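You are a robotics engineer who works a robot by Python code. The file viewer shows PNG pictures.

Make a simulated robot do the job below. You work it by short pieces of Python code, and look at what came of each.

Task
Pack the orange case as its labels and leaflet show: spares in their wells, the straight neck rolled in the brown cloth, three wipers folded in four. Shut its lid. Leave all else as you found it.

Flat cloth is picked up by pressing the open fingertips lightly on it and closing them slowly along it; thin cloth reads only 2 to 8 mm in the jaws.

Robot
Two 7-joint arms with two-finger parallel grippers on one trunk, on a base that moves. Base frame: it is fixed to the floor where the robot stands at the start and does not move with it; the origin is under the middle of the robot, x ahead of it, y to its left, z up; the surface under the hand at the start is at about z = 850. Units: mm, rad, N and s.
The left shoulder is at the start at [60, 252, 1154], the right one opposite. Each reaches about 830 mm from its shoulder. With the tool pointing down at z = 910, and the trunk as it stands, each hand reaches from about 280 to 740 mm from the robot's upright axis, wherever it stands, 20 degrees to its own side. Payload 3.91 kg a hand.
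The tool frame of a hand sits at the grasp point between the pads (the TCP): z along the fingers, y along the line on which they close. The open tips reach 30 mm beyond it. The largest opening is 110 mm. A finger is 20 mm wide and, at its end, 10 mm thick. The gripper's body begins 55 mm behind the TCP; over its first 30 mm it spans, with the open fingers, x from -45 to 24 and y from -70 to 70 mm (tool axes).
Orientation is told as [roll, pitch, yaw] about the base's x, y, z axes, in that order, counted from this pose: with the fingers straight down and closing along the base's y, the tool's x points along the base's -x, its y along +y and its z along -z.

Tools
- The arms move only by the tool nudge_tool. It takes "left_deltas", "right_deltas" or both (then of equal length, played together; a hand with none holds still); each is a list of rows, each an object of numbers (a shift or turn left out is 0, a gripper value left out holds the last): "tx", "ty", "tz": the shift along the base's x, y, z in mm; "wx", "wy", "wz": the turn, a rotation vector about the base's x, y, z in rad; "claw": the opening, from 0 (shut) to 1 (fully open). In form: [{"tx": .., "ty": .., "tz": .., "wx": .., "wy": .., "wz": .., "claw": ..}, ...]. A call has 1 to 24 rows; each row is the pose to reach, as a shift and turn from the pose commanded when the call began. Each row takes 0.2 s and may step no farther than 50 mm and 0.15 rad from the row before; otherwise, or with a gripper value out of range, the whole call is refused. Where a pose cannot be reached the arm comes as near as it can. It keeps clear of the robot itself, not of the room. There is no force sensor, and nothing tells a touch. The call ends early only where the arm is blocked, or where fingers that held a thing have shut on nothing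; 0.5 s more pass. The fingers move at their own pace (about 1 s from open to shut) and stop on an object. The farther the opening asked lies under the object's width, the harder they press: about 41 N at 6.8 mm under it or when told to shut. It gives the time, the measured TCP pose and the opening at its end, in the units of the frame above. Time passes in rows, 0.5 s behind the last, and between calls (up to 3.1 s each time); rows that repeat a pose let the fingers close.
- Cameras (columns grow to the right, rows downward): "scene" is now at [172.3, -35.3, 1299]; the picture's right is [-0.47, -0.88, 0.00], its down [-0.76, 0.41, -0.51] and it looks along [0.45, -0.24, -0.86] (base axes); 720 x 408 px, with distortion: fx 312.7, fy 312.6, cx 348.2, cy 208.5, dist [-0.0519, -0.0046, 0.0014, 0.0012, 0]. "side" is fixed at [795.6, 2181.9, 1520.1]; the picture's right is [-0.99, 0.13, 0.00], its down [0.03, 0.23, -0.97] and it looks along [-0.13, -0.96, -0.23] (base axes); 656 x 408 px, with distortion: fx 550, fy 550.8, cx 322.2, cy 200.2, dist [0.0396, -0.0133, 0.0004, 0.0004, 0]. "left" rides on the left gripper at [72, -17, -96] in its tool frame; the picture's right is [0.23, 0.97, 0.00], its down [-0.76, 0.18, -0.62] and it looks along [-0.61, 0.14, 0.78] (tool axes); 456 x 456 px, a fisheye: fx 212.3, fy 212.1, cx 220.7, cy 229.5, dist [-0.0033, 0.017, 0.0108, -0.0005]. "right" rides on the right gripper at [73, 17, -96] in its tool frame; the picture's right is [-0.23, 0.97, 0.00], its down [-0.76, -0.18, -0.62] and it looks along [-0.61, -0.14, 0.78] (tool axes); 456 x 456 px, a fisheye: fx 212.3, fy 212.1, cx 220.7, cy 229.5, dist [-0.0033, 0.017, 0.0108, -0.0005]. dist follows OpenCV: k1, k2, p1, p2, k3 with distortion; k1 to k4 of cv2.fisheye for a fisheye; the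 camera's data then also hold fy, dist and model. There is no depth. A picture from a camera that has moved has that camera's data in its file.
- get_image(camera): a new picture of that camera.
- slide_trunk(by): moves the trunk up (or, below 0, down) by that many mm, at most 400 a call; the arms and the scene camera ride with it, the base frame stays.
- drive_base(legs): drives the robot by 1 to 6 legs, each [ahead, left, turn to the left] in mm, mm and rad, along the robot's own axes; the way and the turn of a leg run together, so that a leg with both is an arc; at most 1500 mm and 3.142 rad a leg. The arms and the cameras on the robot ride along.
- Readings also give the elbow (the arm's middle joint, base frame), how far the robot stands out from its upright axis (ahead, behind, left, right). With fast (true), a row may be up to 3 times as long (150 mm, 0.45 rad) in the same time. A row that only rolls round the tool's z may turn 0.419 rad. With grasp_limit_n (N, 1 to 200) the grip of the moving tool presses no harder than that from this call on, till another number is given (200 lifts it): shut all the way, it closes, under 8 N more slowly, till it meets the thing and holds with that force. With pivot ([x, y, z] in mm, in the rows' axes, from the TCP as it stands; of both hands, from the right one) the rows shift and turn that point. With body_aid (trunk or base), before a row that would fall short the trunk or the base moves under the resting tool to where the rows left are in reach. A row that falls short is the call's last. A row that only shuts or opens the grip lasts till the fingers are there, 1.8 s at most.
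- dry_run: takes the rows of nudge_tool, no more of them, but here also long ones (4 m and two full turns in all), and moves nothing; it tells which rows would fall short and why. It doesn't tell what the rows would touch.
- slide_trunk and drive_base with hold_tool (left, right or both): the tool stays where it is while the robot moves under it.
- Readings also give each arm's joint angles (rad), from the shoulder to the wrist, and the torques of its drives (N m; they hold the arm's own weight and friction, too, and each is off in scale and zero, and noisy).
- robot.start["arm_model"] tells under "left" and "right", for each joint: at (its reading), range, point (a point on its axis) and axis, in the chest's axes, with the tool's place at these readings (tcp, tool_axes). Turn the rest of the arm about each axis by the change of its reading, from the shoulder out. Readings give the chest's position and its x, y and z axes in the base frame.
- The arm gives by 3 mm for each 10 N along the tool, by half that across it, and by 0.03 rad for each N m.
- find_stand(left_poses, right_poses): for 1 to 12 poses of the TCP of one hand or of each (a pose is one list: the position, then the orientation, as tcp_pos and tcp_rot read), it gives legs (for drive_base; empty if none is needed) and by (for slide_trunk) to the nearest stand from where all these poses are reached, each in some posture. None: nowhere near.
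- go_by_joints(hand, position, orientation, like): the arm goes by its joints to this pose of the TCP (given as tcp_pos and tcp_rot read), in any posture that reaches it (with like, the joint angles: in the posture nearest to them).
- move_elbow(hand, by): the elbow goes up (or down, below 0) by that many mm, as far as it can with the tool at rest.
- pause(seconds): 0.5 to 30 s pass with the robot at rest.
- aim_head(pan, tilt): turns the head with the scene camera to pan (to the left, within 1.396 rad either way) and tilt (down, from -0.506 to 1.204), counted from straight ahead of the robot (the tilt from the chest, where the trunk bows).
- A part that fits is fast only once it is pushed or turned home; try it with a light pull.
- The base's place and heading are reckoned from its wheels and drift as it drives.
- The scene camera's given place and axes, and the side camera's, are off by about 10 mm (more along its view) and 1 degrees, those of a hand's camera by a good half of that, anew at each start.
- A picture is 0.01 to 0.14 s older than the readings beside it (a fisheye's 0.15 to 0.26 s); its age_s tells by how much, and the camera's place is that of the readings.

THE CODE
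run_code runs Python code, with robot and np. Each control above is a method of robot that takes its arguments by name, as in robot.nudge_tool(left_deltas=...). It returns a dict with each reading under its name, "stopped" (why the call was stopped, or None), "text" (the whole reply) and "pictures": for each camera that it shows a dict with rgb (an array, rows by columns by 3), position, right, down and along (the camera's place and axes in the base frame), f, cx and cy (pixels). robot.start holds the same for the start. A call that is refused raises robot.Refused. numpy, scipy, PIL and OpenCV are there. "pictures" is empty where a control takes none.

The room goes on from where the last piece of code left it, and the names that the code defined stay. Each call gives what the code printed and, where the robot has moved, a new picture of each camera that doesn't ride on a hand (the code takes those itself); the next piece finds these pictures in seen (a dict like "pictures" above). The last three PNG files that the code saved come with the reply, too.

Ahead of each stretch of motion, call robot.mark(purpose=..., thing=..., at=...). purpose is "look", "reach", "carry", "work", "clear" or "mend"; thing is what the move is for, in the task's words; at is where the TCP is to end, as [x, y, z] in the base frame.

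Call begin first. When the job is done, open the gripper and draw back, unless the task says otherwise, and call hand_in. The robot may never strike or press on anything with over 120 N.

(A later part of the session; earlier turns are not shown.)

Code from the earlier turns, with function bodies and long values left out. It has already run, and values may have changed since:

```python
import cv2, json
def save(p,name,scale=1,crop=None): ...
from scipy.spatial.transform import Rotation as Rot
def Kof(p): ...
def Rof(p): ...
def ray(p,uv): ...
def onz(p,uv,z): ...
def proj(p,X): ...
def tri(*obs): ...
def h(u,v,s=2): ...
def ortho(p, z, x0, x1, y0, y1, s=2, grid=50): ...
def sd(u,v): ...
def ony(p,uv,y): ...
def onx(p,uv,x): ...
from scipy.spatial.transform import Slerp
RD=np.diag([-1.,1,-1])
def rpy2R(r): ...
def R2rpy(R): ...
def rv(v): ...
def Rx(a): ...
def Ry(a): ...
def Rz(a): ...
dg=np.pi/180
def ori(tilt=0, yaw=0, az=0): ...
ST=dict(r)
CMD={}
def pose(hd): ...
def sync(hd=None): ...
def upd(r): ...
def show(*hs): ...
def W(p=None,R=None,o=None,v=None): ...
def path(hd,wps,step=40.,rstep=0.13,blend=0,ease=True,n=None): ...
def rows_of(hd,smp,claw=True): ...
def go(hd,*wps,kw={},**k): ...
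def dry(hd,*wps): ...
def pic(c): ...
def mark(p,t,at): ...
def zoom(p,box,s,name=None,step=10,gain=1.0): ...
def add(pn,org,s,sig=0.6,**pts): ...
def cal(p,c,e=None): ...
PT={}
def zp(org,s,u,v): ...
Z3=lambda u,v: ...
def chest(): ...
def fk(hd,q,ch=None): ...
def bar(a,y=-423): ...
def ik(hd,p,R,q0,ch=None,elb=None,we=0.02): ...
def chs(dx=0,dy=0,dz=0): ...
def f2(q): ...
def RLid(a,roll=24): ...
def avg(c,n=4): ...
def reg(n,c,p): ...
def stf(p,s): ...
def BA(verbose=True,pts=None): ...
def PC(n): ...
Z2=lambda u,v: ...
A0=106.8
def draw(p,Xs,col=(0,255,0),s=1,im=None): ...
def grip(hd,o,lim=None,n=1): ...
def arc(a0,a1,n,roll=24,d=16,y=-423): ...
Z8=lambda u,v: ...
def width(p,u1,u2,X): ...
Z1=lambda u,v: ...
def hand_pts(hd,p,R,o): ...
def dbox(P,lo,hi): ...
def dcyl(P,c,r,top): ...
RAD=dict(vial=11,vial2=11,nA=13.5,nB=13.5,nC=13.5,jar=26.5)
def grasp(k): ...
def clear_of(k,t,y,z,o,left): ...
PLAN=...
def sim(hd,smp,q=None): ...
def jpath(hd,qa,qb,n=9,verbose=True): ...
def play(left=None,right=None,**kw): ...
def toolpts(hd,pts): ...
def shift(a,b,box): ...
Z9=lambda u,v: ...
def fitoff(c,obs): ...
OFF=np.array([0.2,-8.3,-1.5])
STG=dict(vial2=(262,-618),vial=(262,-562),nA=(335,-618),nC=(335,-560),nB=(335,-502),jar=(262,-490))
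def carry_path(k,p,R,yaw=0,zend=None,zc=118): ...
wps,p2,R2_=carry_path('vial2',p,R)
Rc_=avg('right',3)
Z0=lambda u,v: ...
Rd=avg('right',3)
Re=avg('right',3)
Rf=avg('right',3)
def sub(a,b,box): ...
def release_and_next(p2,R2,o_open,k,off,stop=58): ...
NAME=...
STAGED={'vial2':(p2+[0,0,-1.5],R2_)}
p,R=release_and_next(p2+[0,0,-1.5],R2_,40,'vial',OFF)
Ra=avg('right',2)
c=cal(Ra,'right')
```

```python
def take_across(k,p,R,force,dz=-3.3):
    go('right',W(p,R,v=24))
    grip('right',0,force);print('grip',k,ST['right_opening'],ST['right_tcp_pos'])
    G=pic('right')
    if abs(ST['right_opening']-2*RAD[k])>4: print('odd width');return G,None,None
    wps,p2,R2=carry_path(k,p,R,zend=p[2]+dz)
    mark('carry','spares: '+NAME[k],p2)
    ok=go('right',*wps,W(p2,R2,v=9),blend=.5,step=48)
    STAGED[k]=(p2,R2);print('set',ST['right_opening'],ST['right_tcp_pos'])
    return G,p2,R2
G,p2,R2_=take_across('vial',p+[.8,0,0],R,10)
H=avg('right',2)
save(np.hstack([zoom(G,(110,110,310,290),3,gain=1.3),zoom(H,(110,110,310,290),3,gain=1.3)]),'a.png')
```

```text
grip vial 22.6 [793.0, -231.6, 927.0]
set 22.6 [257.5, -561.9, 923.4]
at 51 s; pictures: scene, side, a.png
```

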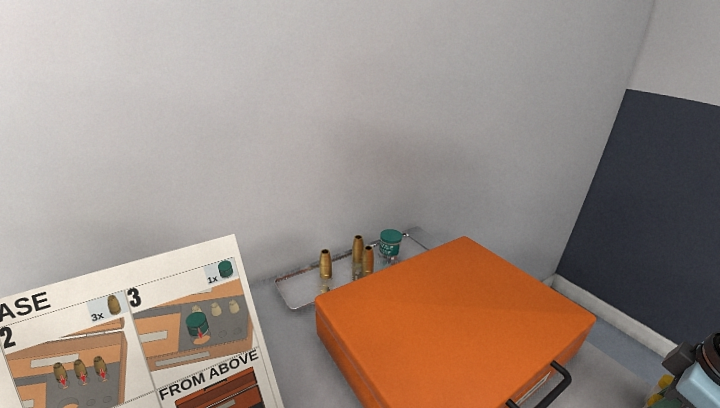

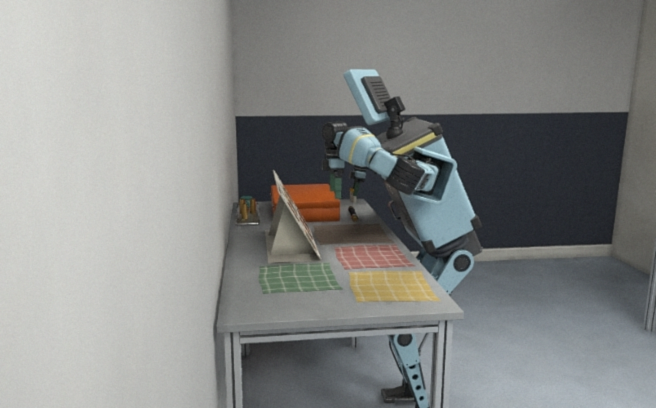

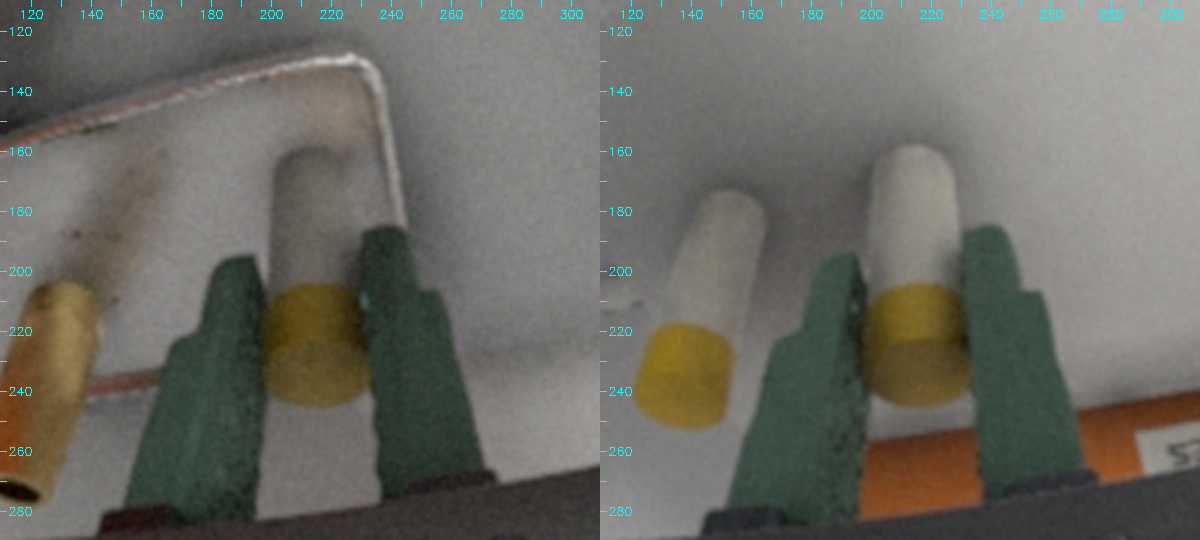

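```python
show('right')
p,R=release_and_next(p2,R2_,38,'nA',OFF+[.8,0,0],stop=62);show('right')
Ra=avg('right',2);c=cal(Ra,'right')
zoom(draw(c,[PT[k]+OFF for k in PLAN],(255,0,0)),(20,60,360,330),3,'a.png',gain=1.2)
```

```text
right pos [257.5, -561.9, 923.4] rot [0.0, -0.204, -0.002] open 22.6 elb [-78.0, -479.1, 1097.1] 
   q [2.21, 2.484, -1.752, 2.299, 1.45, -1.422, -0.176] tq [-6.38, -2.58, 7.91, 1.05, -0.08, 0.21, -0.06] 
   cmd [ 258.5 -562.   923.8]
t 51.5 stopped None base [99.2, 5.3, 0.007] chest [143.7, 0.2, 1158.0]
right pos [821.5, -324.9, 976.4] rot [-0.004, -0.291, 0.002] open 46.4 elb [465.0, -388.9, 1157.0] 
   q [2.023, 0.511, -1.58, 0.82, 1.487, -1.299, 0.318] tq [20.11, -0.06, 6.64, 0.21, -0.18, 0.3, -0.04] 
   cmd [ 822.5 -325.   976.8]
t 55.9 stopped None base [99.1, 5.2, 0.007] chest [142.5, -0.1, 1161.8]
at 56 s; pictures: scene, side, a.png
```

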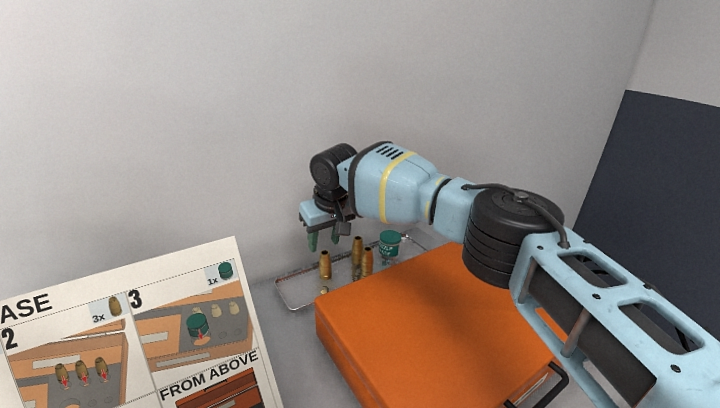

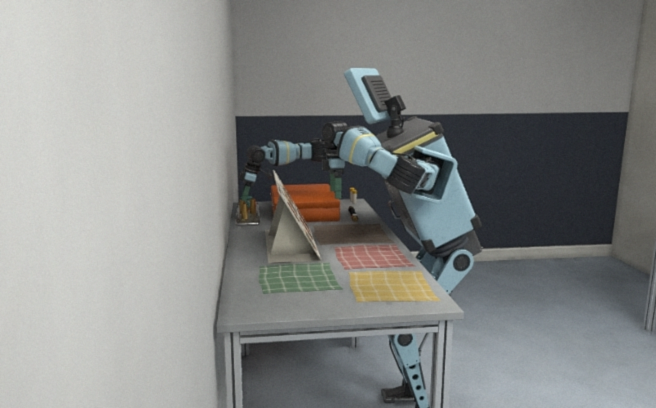

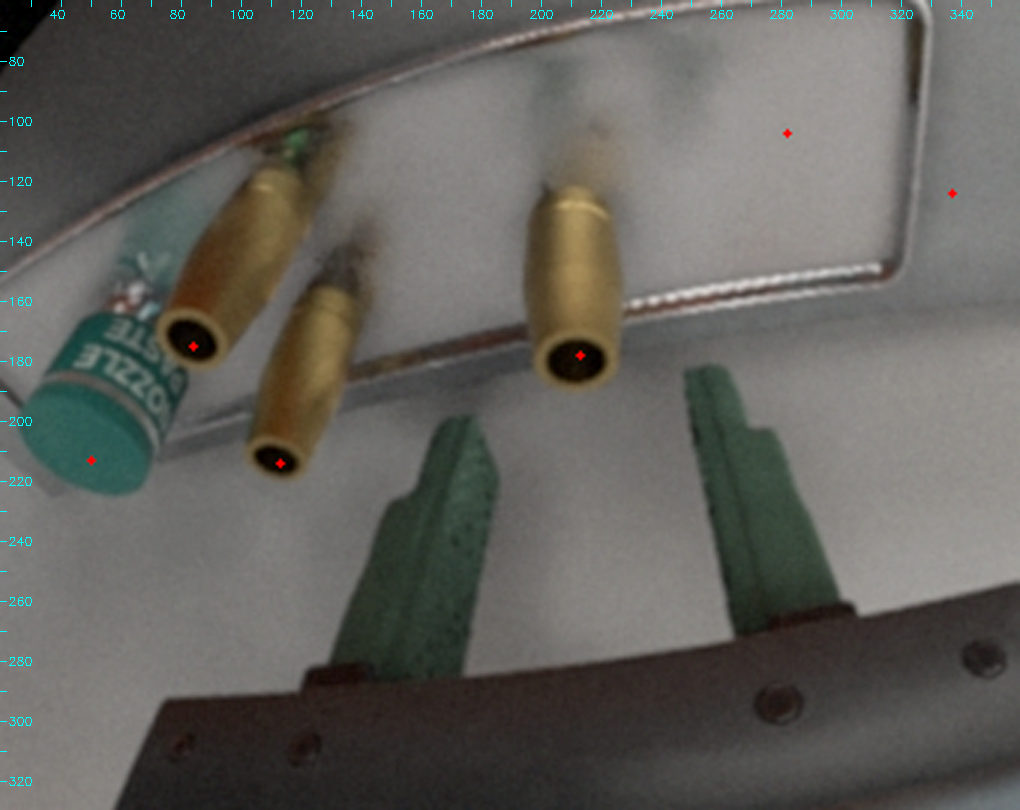

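```python
for k in('nA','nC','nB','jar'):
    pp,RR,oo=grasp(k);w,pe,Re_=carry_path(k,pp,RR,zend=pp[2]-4);Hh=hand_pts('right',pe,Re_,oo)
    print(k,{j:round(dcyl(Hh,STG[j],RAD[j],927),1) for j in STG if j!=k and list(PLAN).index(j)<list(PLAN).index(k)},dry('right',W(pp,RR),*[x for x in w if x['R'] is not None],W(pe,Re_)))
G,p2,R2_=take_across('nA',p+[.6,-1,0],R,15)
H=avg('right',2);show('right')
save(np.hstack([zoom(G,(110,60,310,290),3,gain=1.3),zoom(H,(110,60,310,290),3,gain=1.3)]),'a.png')
```

```text
nA {'vial2': np.float64(37.4), 'vial': np.float64(37.4)} every row is in reach
nC {'vial2': np.float64(40.5), 'vial': np.float64(40.5), 'nA': np.float64(3.5)} every row is in reach
nB {'vial2': np.float64(47.9), 'vial': np.float64(29.4), 'nA': np.float64(53.4), 'nC': np.float64(3.5)} every row is in reach
jar {'vial2': np.float64(63.0), 'vial': np.float64(7.0), 'nA': np.float64(86.2), 'nC': np.float64(49.1), 'nB': np.float64(49.8)} right hand would fall short: row 4, 5, 6, 7 (row 4: joint 4 at its end (1 is at the shoulder); short by 37.0 mm and 0.035 rad; the last pose is in reach with the trunk moved by 50.0 mm; with body_aid the robot looks for a place from which the rows are in reach)
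grip nA 29.2 [822.5, -326.1, 914.4]
set 29.2 [329.4, -617.5, 910.8]
right pos [329.4, -617.5, 910.8] rot [-0.002, -0.296, 0.003] open 29.2 elb [-21.0, -527.9, 1103.1] 
   q [2.238, 2.257, -1.841, 2.039, 1.459, -1.264, -0.211] tq [-3.58, -4.06, 9.24, 1.17, 0.03, 0.31, -0.02] 
   cmd [ 330.  -618.   911.5]
t 63.5 stopped None base [99.2, 5.3, 0.007] chest [142.7, 0.0, 1161.9]
at 64 s; pictures: scene, side, a.png
```

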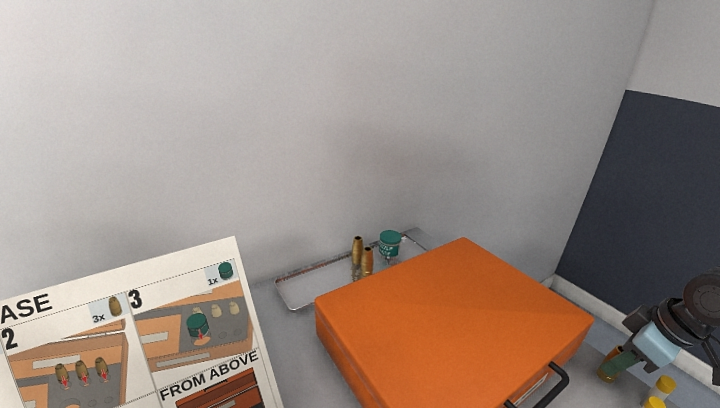

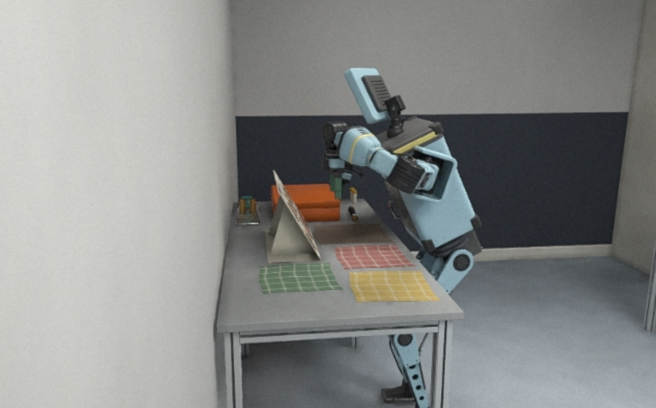

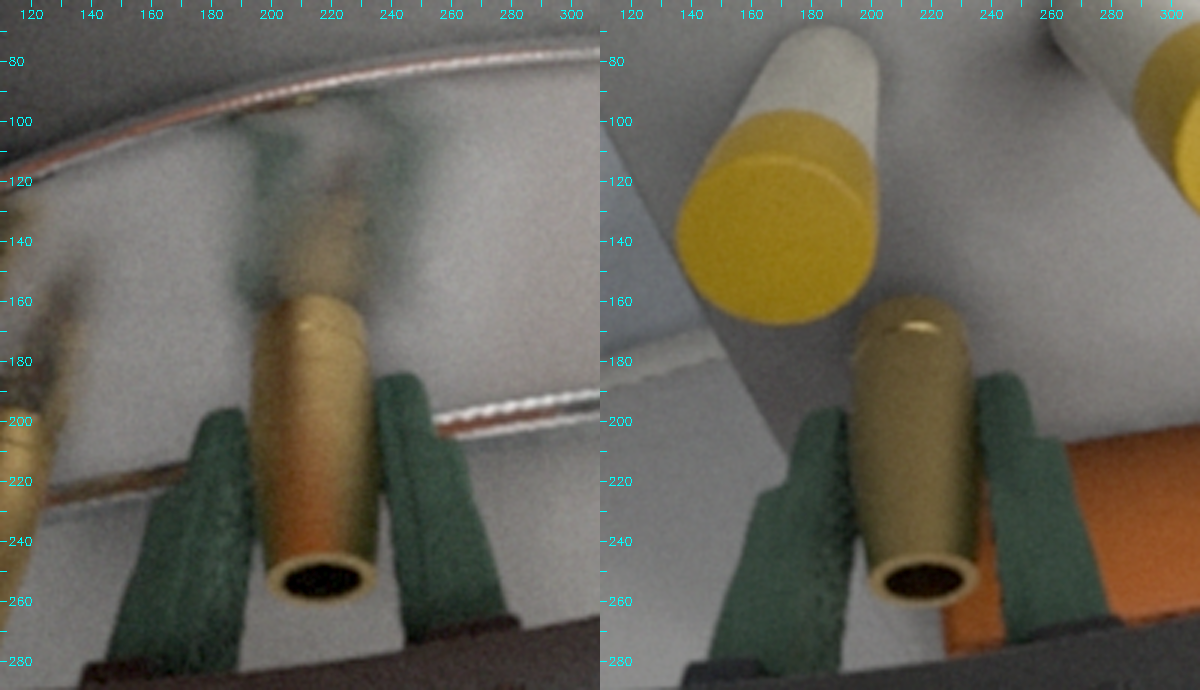

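```python
for k in('nA','nB','nC'):RAD[k]=14.8
STG.update(nC=(333,-555),nB=(326,-493),jar=(255,-492))
pp,RR,oo=grasp('jar')
for yw in(25,40,55):
    w,pe,Re_=carry_path('jar',pp,RR,yaw=yw,zend=pp[2]-4);Hh=hand_pts('right',pe,Re_,66)
    print(yw,{j:round(dcyl(Hh,STG[j],RAD[j],927),1) for j in STG if j!='jar'},dry('right',W(p2+[70,0,110],R2_),W(pp,RR),*[x for x in w if x['R'] is not None],W(pe,Re_)))
p,R=release_and_next(p2,R2_,42,'nC',OFF+[.3,0,0],stop=62);show('right')
Ra=avg('right',2);c=cal(Ra,'right')
zoom(draw(c,[PT[k]+OFF for k in('nB','nC','jar')],(255,0,0)),(20,60,360,330),3,'a.png',gain=1.2)
```

```text
25 {'vial2': np.float64(45.7), 'vial': np.float64(5.7), 'nA': np.float64(84.3), 'nC': np.float64(40.6), 'nB': np.float64(34.4)} every row is in reach
40 {'vial2': np.float64(38.2), 'vial': np.float64(6.7), 'nA': np.float64(74.2), 'nC': np.float64(35.7), 'nB': np.float64(24.3)} every row is in reach
55 {'vial2': np.float64(44.2), 'vial': np.float64(16.0), 'nA': np.float64(59.7), 'nC': np.float64(35.2), 'nB': np.float64(14.8)} every row is in reach
right pos [784.8, -418.9, 977.1] rot [-0.002, -0.244, 0.0] open 48.0 elb [432.0, -446.9, 1163.1] 
   q [2.056, 0.714, -1.642, 0.906, 1.576, -1.319, 0.195] tq [18.38, 0.02, 7.53, -0.07, -0.19, 0.27, -0.04] 
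   cmd [ 785.6 -419.4  977. ]
t 67.5 stopped None base [99.1, 5.3, 0.007] chest [142.5, -0.1, 1161.8]
at 68 s; pictures: scene, side, a.png
```

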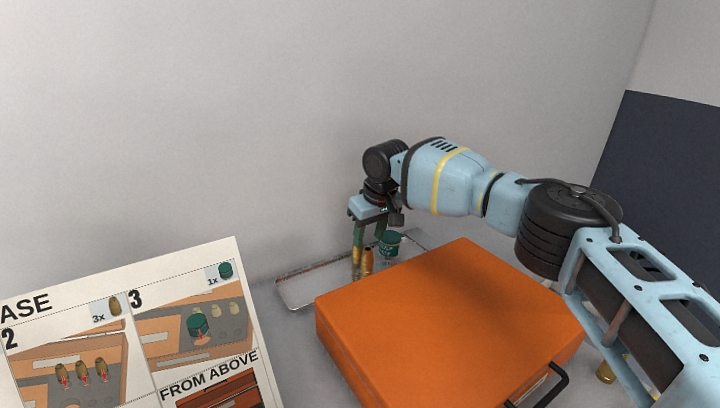

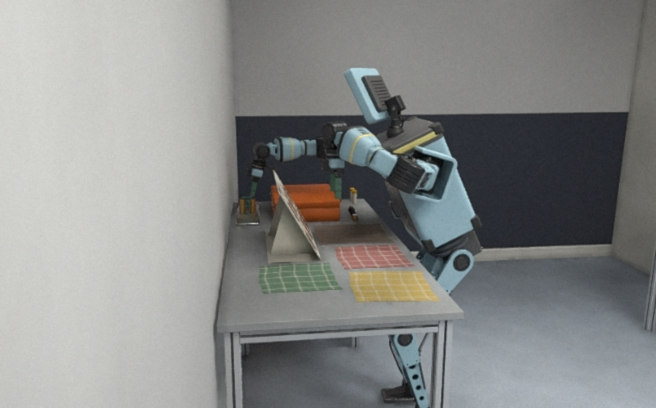

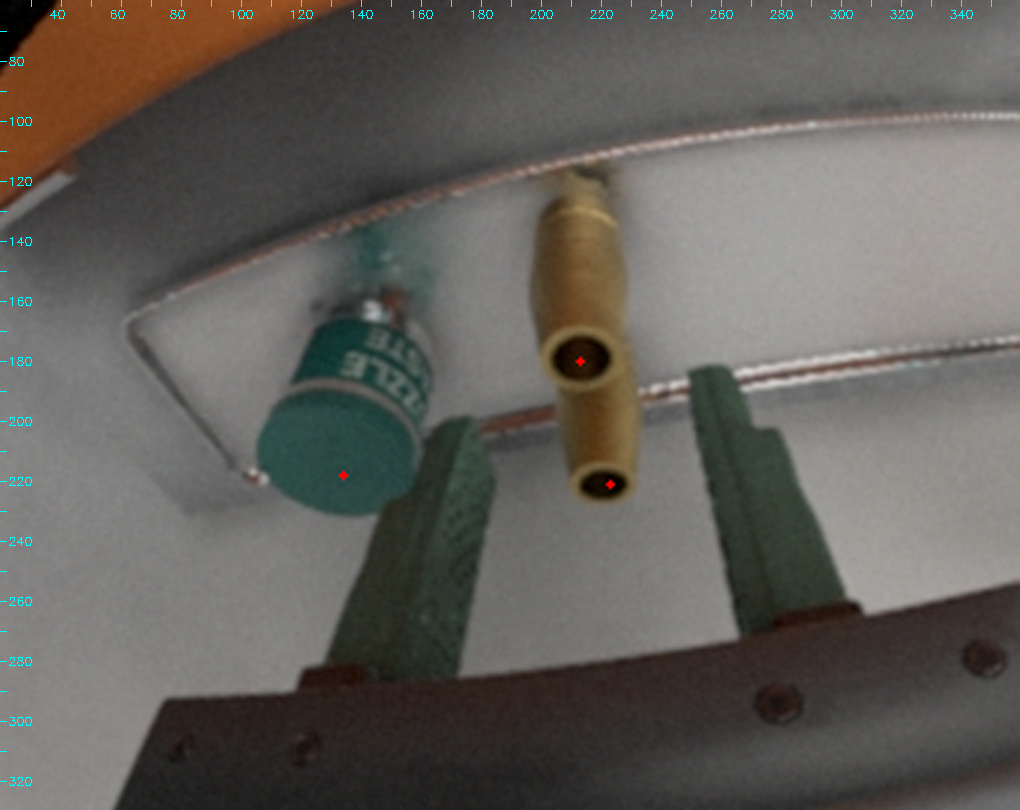

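```python
Zq=lambda u,v: zp((20,60),3,u,v)
oB=onz(c,Zq(602,483),PT['nB'][2]+OFF[2])-PT['nB'];oJ=onz(c,Zq(338,453),PT['jar'][2]+OFF[2])-PT['jar'];print(oB,oJ)
G,p2,R2_=take_across('nC',p,R,15)
H=avg('right',2)
save(np.hstack([zoom(G,(110,60,310,290),3,gain=1.3),zoom(H,(110,60,310,290),3,gain=1.3)]),'b.png')
if p2 is not None and ST['right_opening']>25:
    p,R=release_and_next(p2,R2_,42,'nB',oB+[.8,0,0],stop=62);show('right')
    Ra=avg('right',2);c=cal(Ra,'right')
    zoom(draw(c,[PT['nB']+oB,PT['jar']+oJ],(255,0,0)),(20,60,360,330),3,'a.png',gain=1.2)
```

```text
[ -1.3 -10.2  -1.5] [-10.3  -3.8  -1.5]
grip nC 29.2 [785.0, -419.4, 914.7]
set 29.2 [328.4, -554.4, 911.2]
right pos [830.4, -423.1, 976.1] rot [-0.004, -0.398, -0.138] open 48.4 elb [449.0, -418.9, 1163.0] 
   q [2.054, 0.613, -1.71, 0.74, 1.566, -1.14, 0.288] tq [19.82, -0.11, 5.96, -0.74, -0.26, 0.41, -0.03] 
   cmd [ 831.4 -423.7  976.1]
t 79.0 stopped None base [99.1, 5.3, 0.007] chest [142.5, 0.1, 1162.6]
at 79 s; pictures: scene, side, b.png, a.png
```

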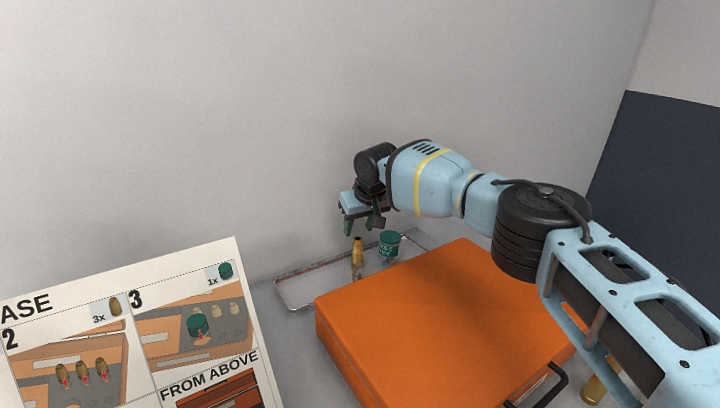

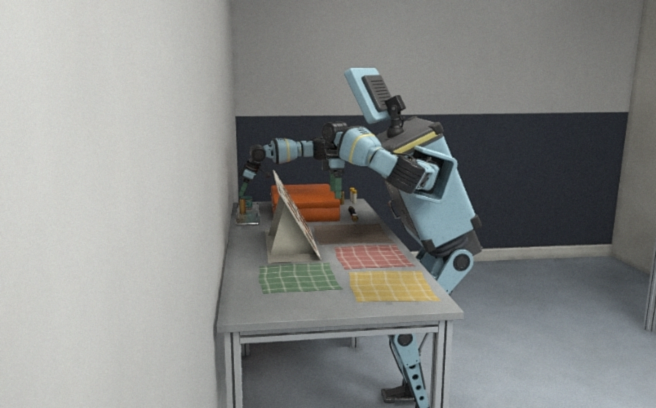

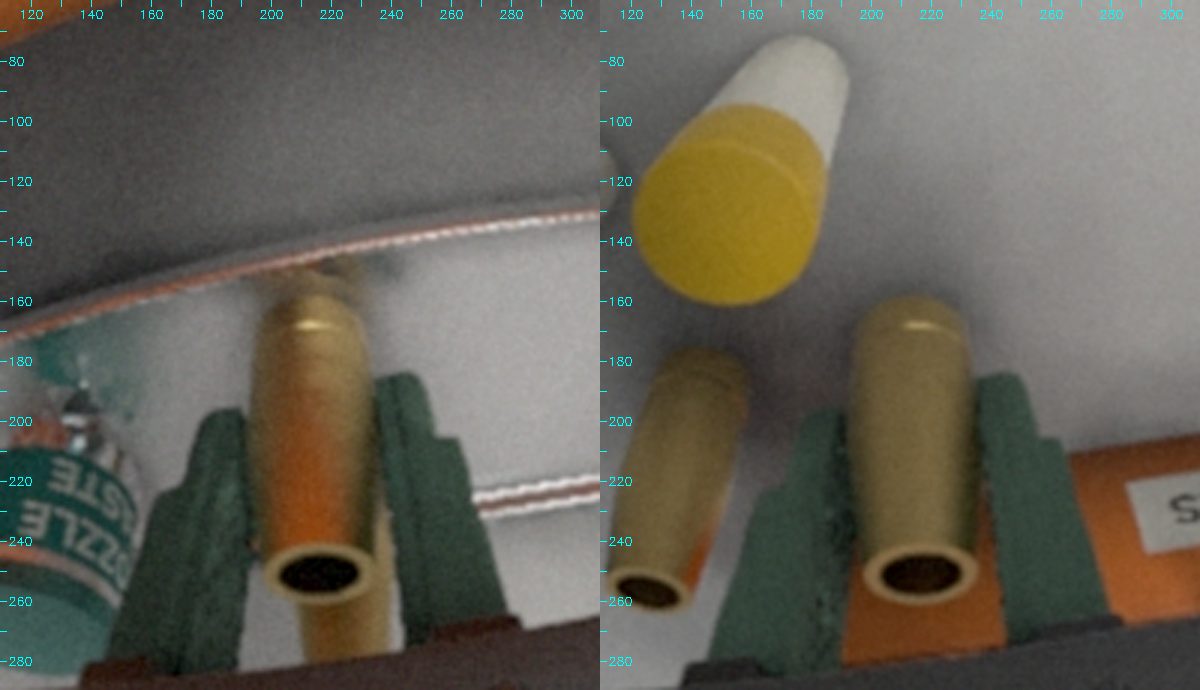

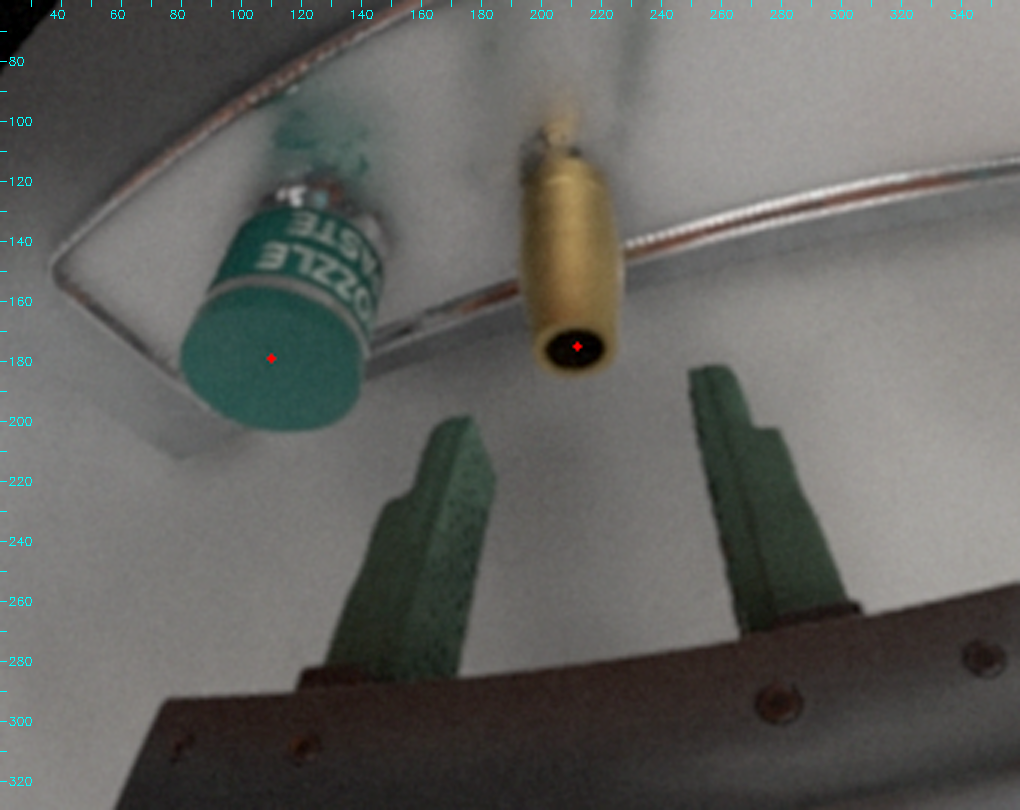

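```python
cJ=c;oJ=onz(c,Zq(273,370),PT['jar'][2]+OFF[2])-PT['jar'];print(oJ)
G,p2,R2_=take_across('nB',p+[.5,-.8,0],R,15)
H=avg('right',2);show('right')
save(np.hstack([zoom(G,(110,60,310,290),3,gain=1.3),zoom(H,(110,60,310,290),3,gain=1.3)]),'b.png')
if p2 is not None and ST['right_opening']>25:
    p,R=release_and_next(p2,R2_,42,'jar',oJ+[.8,0,0],stop=52);show('right')
    Ra=avg('right',3);c=cal(Ra,'right')
    zoom(draw(c,[PT['jar']+oJ],(255,0,0)),(100,60,340,300),4,'a.png',gain=1.2)
```

```text
[-6.2 -7.  -1.5]
grip nB 28.9 [831.4, -424.1, 914.3]
set 28.9 [318.9, -492.9, 910.7]
right pos [318.9, -492.9, 910.7] rot [0.0, -0.4, -0.002] open 28.9 elb [-64.1, -487.9, 1079.0] 
   q [2.285, 2.44, -1.944, 2.487, 1.258, -1.222, 0.086] tq [-4.07, -3.59, 7.35, 2.03, -0.06, 0.27, -0.07] 
   cmd [ 319.4 -493.   910.8]
t 86.7 stopped None base [99.1, 5.3, 0.007] chest [142.9, 0.2, 1161.7]
right pos [810.2, -504.3, 970.9] rot [-0.002, -0.469, -0.572] open 74.1 elb [429.9, -448.9, 1158.0] 
   q [2.046, 0.721, -1.712, 0.798, 1.368, -1.138, 0.721] tq [18.68, -0.25, 6.51, -0.52, -0.38, 0.4, -0.06] 
   cmd [ 811.  -505.1  970.6]
t 90.7 stopped None base [99.1, 5.3, 0.007] chest [143.0, 0.2, 1161.3]
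at 91 s; pictures: scene, side, b.png, a.png
```

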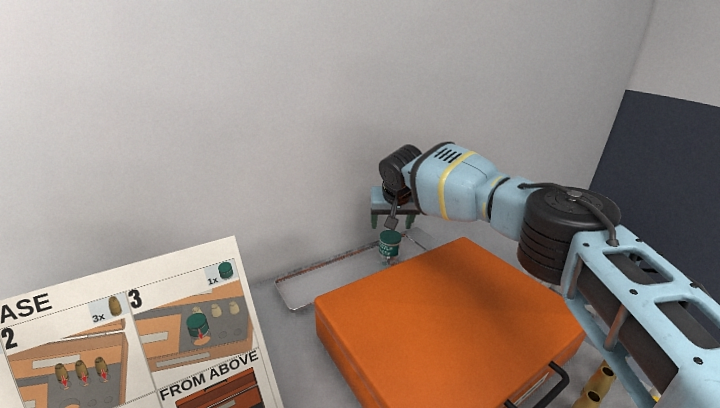

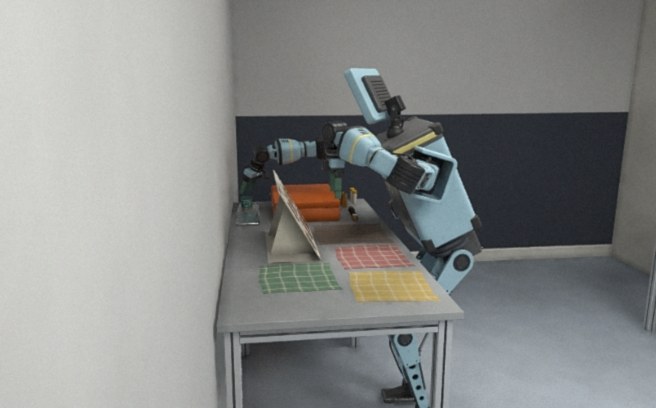

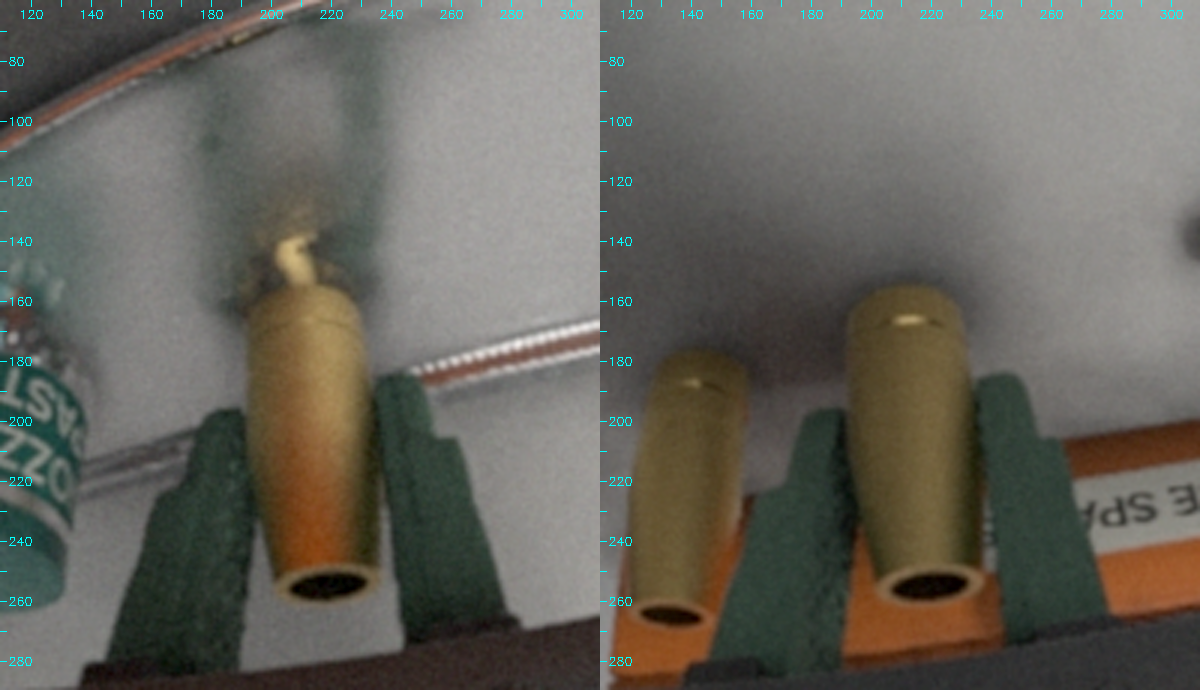

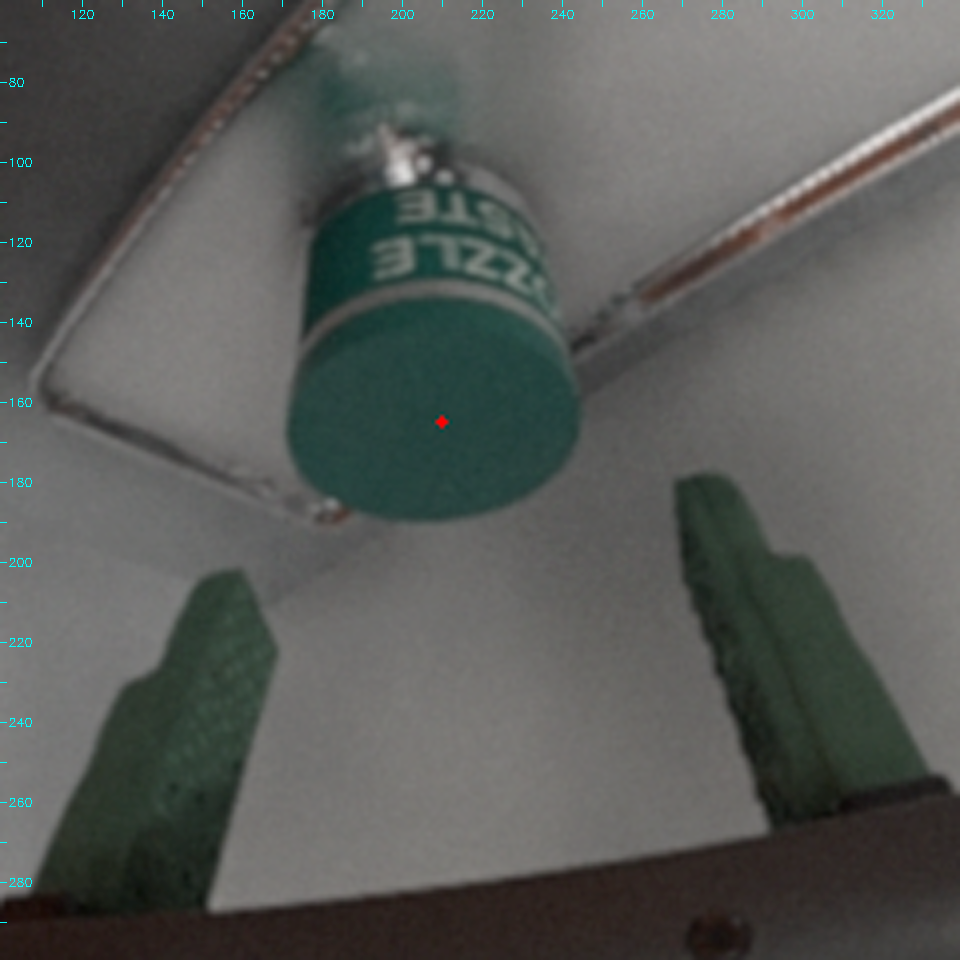

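```python
def circ(c,uvs,z):
    P=onz(c,np.array(uvs,float),z)[:,:2];A=np.c_[2*P,np.ones(len(P))];s=np.linalg.lstsq(A,(P**2).sum(1),rcond=None)[0]
    r=np.sqrt(s[2]+s[0]**2+s[1]**2);return s[:2],r,np.abs(np.linalg.norm(P-s[:2],axis=1)-r).max()
uv=[zp((100,60),4,*x) for x in[(288,440),(305,474),(345,503),(430,521),(520,497),(565,456),(581,410)]]
cj,rj,e=circ(c,uv,914.4);print(cj,rj,e,PT['jar']+oJ)
d=np.r_[cj,0]-np.r_[(PT['jar']+oJ)[:2],0];d=np.clip(d,-4,4)
pj=p+d;print(pj,dbox(hand_pts('right',pj,R,74),[396,-630,854],[696,-233,950.5]))
go('right',W(pj,R,v=22));grip('right',0,14);print(ST['right_opening'])
G=pic('right')
if 48<ST['right_opening']<58:
    wps,p2,R2_=carry_path('jar',pj,R,yaw=50,zend=pj[2]-3.3)
    wps.insert(3,W([480,-500,pj[2]+124],Rz(65*dg)@R))
    mark('carry','spares: green tin',p2)
    sm=path('right',wps+[W(p2,R2_,v=9)],blend=.5,step=48)
    print(min(min(dcyl(hand_pts('right',a,b,54),STG[j],RAD[j],927) for j in STG if j!='jar') for a,b,_ in sm), min(min(np.hypot(*((a+b[:,2]*17)[:2]-STG[j]))-RAD[j]-27 for j in STG if j!='jar') for a,b,_ in sm if a[2]-pj[2]<78 and a[0]<500))
    print(robot.dry_run(right_deltas=rows_of('right',sm[-24:]))['text'])
save(G,'a.png',2)
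```

```text
[ 818.4 -512.5] 27.654015919311774 0.4625554342230487 [ 816.7 -509.3  914.4]
[ 812.8 -508.3  918.6] 6.411142920727683
55.0
12.6573381193234 27.916321181879965
every row is in reach
at 94 s; pictures: scene, side, a.png
```

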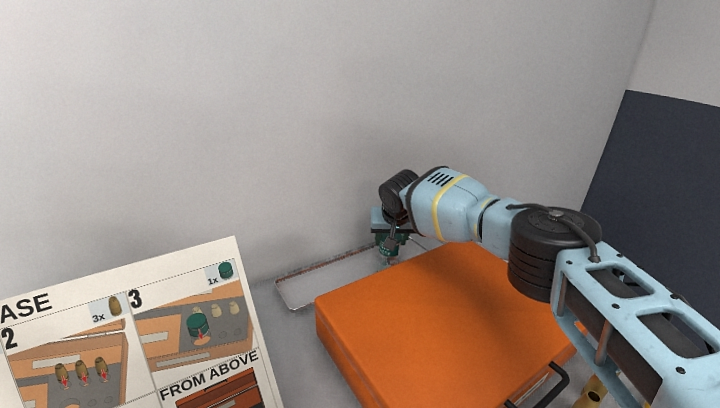

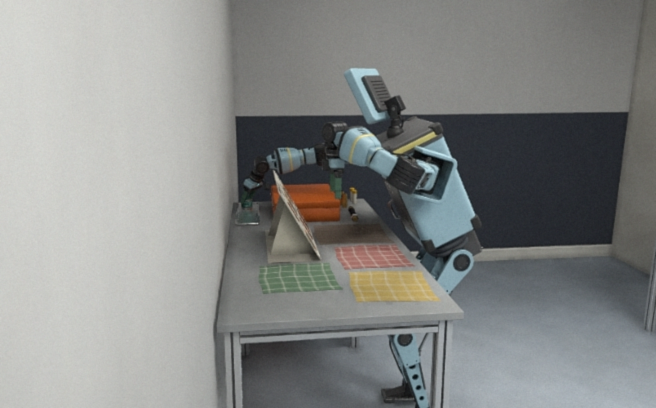

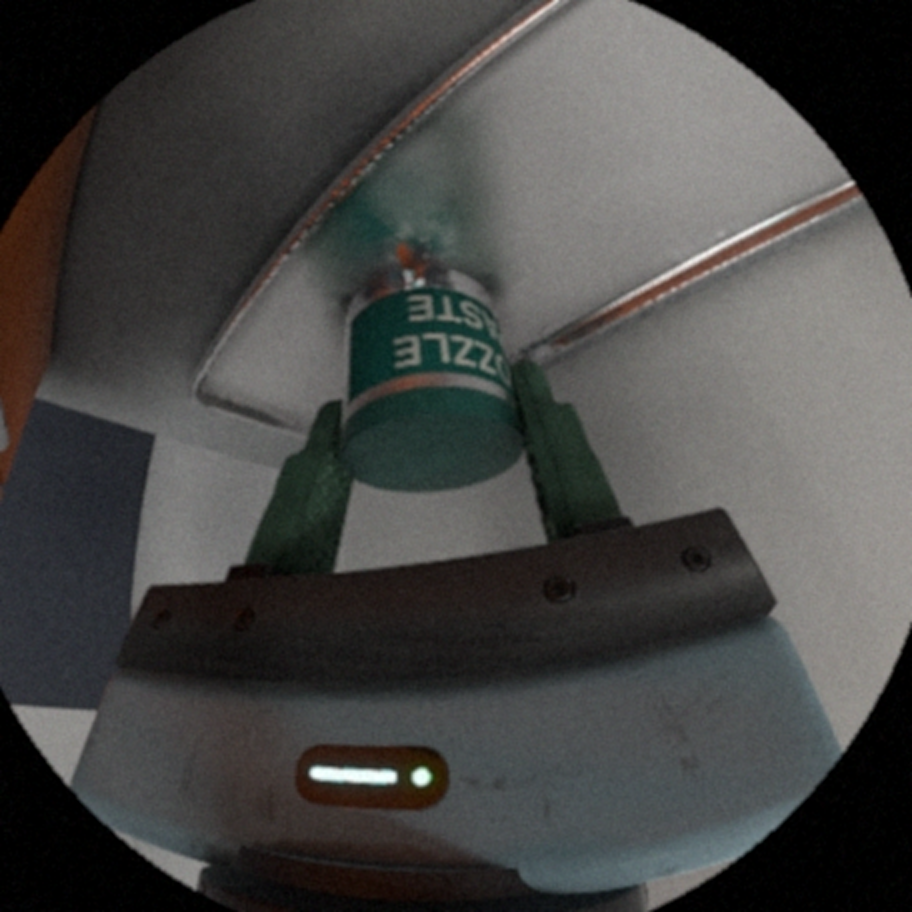

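```python
RAD['jar']=27.6
play(right=sm);show('right');STAGED['jar']=(p2,R2_)
H=avg('right',2);save(H,'a.png',2)
for k,v in STAGED.items(): print(k,v[0]+v[1][:,2]*17)
```

```text
right pos [249.5, -497.7, 915.1] rot [-0.007, -0.471, 0.874] open 55.0 elb [-96.7, -462.0, 1116.9] 
   q [2.121, 2.548, -1.831, 2.288, 1.808, -1.283, -1.196] tq [-6.46, -1.61, 8.05, 1.36, 0.4, 0.1, -0.01] 
   cmd [ 250.  -497.9  915.3]
t 98.7 stopped None base [99.1, 5.3, 0.007] chest [143.0, 0.1, 1161.9]
vial2 [ 262. -618.  907.]
vial [ 262.  -562.   907.2]
nA [ 335.  -618.   895.2]
nC [ 333.  -555.   895.2]
nB [ 326.  -493.   895.2]
jar [ 255.  -492.   900.2]
at 99 s; pictures: scene, side, a.png
```

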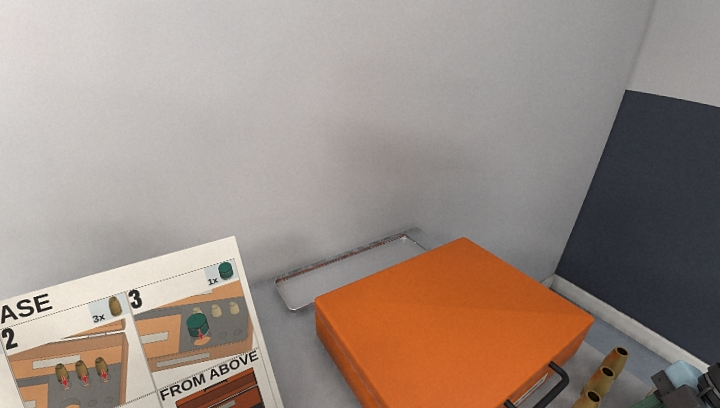

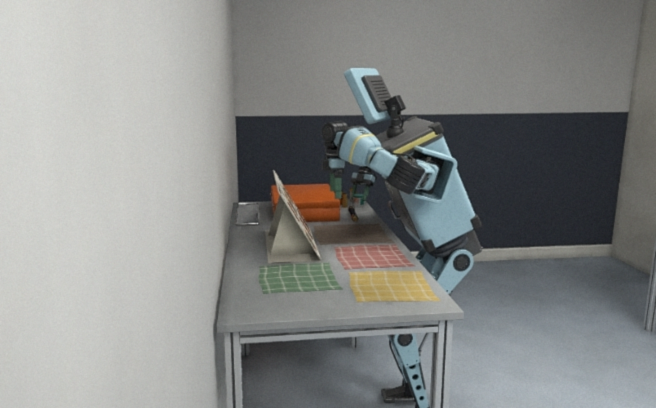

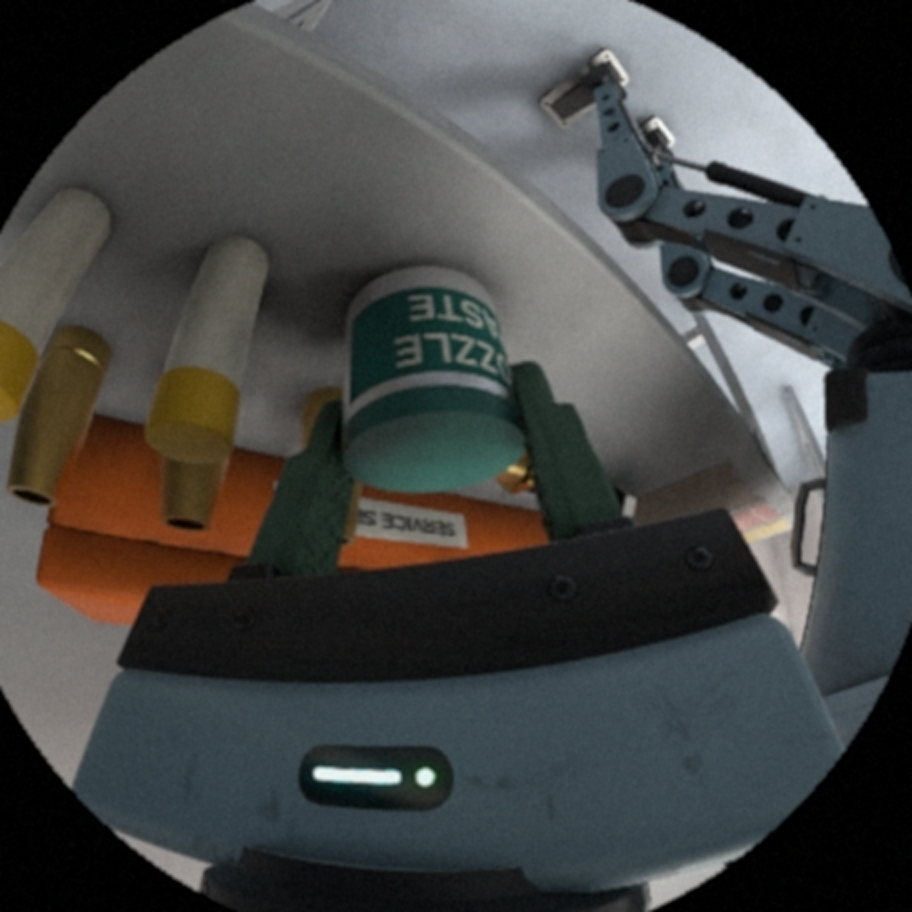

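```python
def RLid(a,roll=24):
    t=np.interp(a,[3,A0],[26,42]); return Ry(-t*dg)@Rx(roll*dg)@Rz(90*dg)@RD
Rc=RLid(3);Bc=bar(3.3,-418)+[-2,0,0]
wps=[W(p2+[0,0,50],R2_,v=30),W([300,-470,1015],None),W(Bc-Rc[:,2]*62,Rc,24),W(Bc-Rc[:,2]*42,Rc,v=20)]
wps[1]['R']=Slerp([0,1],Rot.from_matrix([R2_,Rc]))(.6).as_matrix();wps[1]['o']=45
CMD['right'][2]=68
sm=path('right',wps,blend=.4)
print(min(min(dcyl(hand_pts('right',a,b,o),STG[j],RAD[j],927) for j in STG if j!='jar') for a,b,o in sm),min(dbox(hand_pts('right',a,b,o),[396,-622,854],[696,-225,952]) for a,b,o in sm))
CMD['right'][2]=0
t=robot.dry_run(right_deltas=rows_of('right',sm+[(p_,R_,0) for p_,R_,_ in arc(3,A0,12,y=-420)]))['text'];print(t)
if 'every' in t:
    mark('clear','spares: green tin',p2+[0,0,50]);play(right=[(p2,R2_,68)])
    mark('reach','lid handle of the orange case',Bc-Rc[:,2]*16)
    play(right=sm);show('right')
    Ra=avg('right',3);c=cal(Ra,'right')
    zoom(draw(c,[Bc+[0,y,0] for y in range(-50,50,10)]),(80,40,350,330),4,'a.png',gain=1.4)
```

```text
17.22035924828869 19.1044080692325
every row is in reach
right pos [342.7, -434.9, 972.4] rot [-0.494, -0.372, 1.766] open 37.8 elb [-41.1, -512.0, 1095.1] 
   q [2.264, 2.335, -1.773, 2.424, 1.84, -1.225, -1.62] tq [-4.28, -3.38, 7.42, 1.07, 0.4, 0.3, -0.11] 
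   cmd [ 343.4 -435.1  972.7]
t 101.7 stopped None base [99.1, 5.3, 0.007] chest [142.5, 0.3, 1162.2]
at 102 s; pictures: scene, side, a.png
```

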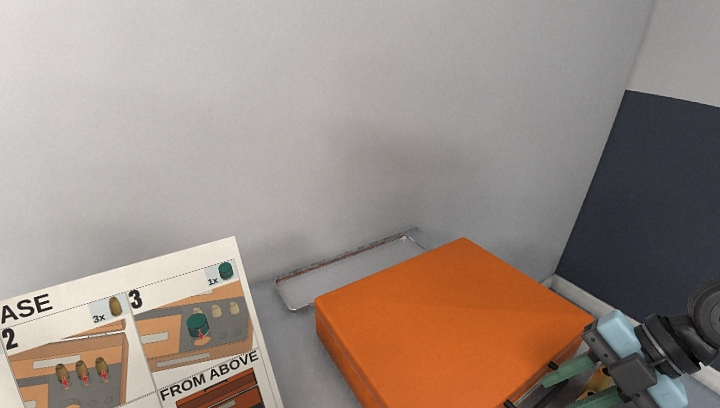

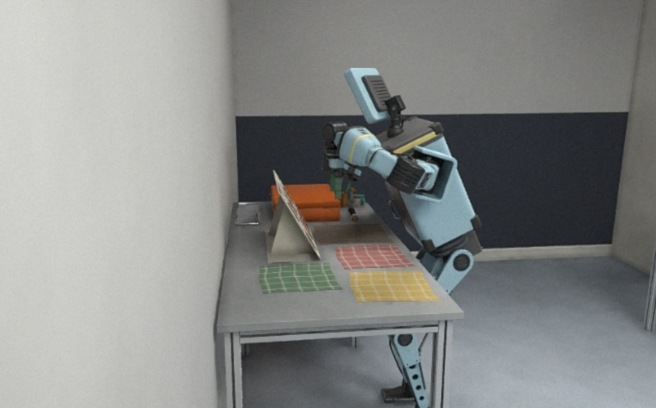

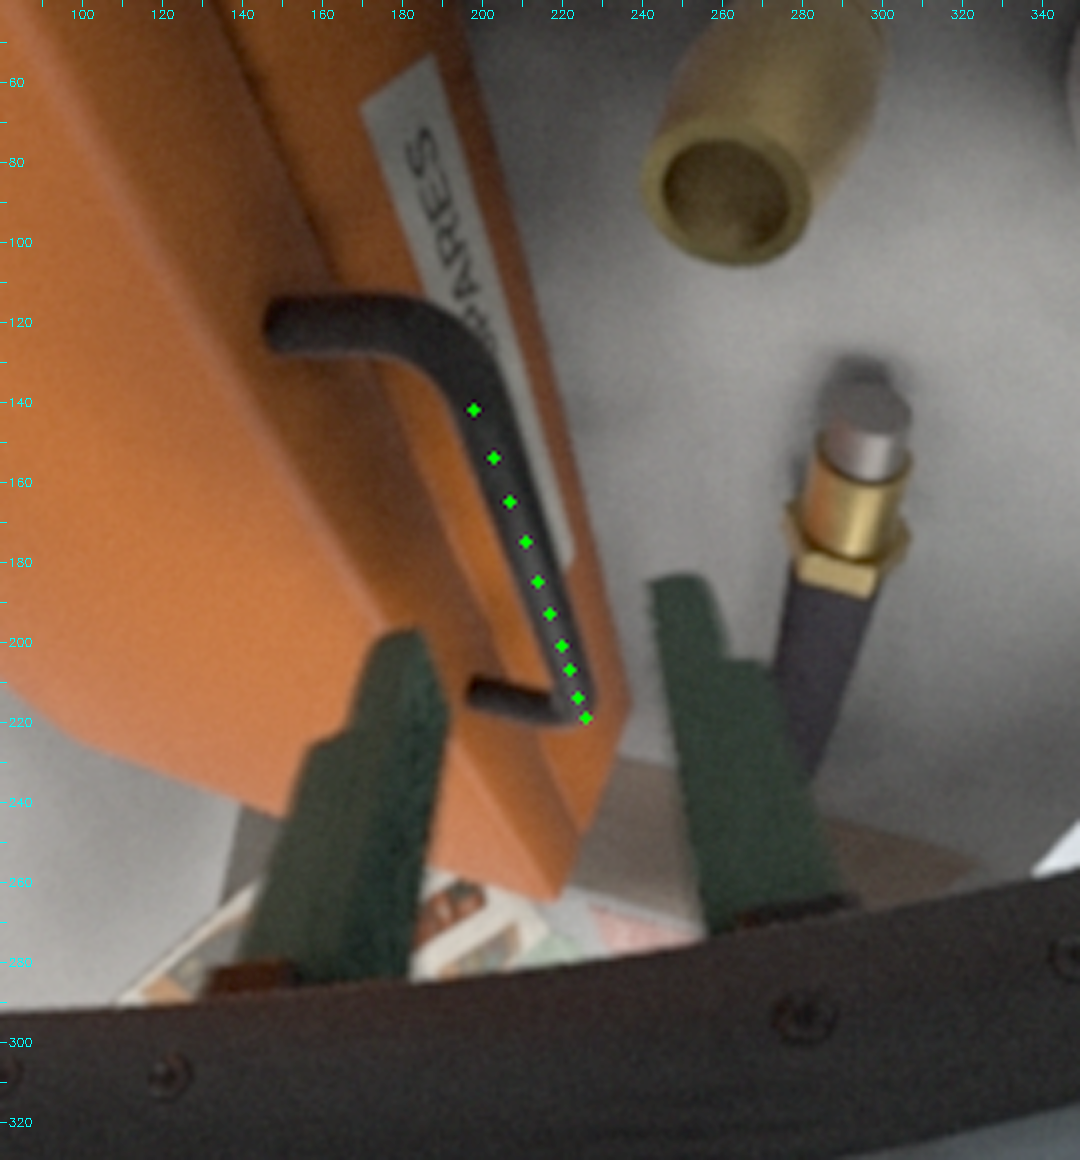

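```python
CMD['right'][2]=38
play(right=[(Bc-Rc[:,2]*38,Rc,20)]);print(ST['right_opening'])
if ST['right_opening']<26:
    go('right',W(Bc-Rc[:,2]*15,Rc,v=14));grip('right',0,11);print(ST['right_opening'])
    def arc2(a0,a1,n):
        out=[]
        w=np.ones(n);w[0]=w[-1]=.5
        for a in a0+(a1-a0)*np.cumsum(w)/w.sum():
            R=RLid(a);f=(a-3)/(A0-3);out.append((bar(a,-418-6*f)+np.array([-2*(1-f),0,-1.0*f])-R[:,2]*15,R,0))
        return out
    if ST['right_opening']>6:
        mark('work','lid of the orange case',arc2(3,A0,5)[-1][0])
        play(right=arc2(3.3,30,7));show('right')
Ra=avg('right',2);save(Ra,'a.png',2)
```

```text
19.9
9.8
right pos [393.6, -424.4, 1097.9] rot [-0.56, -0.362, 1.791] open 9.8 elb [35.7, -560.1, 1115.0] 
   q [2.349, 2.059, -1.426, 2.34, 2.032, -1.395, -1.339] tq [-0.6, -4.95, 6.98, -2.57, -0.81, 1.45, -0.23] 
   cmd [ 398.  -425.7 1097.2]
t 106.6 stopped None base [99.1, 5.3, 0.007] chest [141.3, 0.5, 1162.3]
at 107 s; pictures: scene, side, a.png
```

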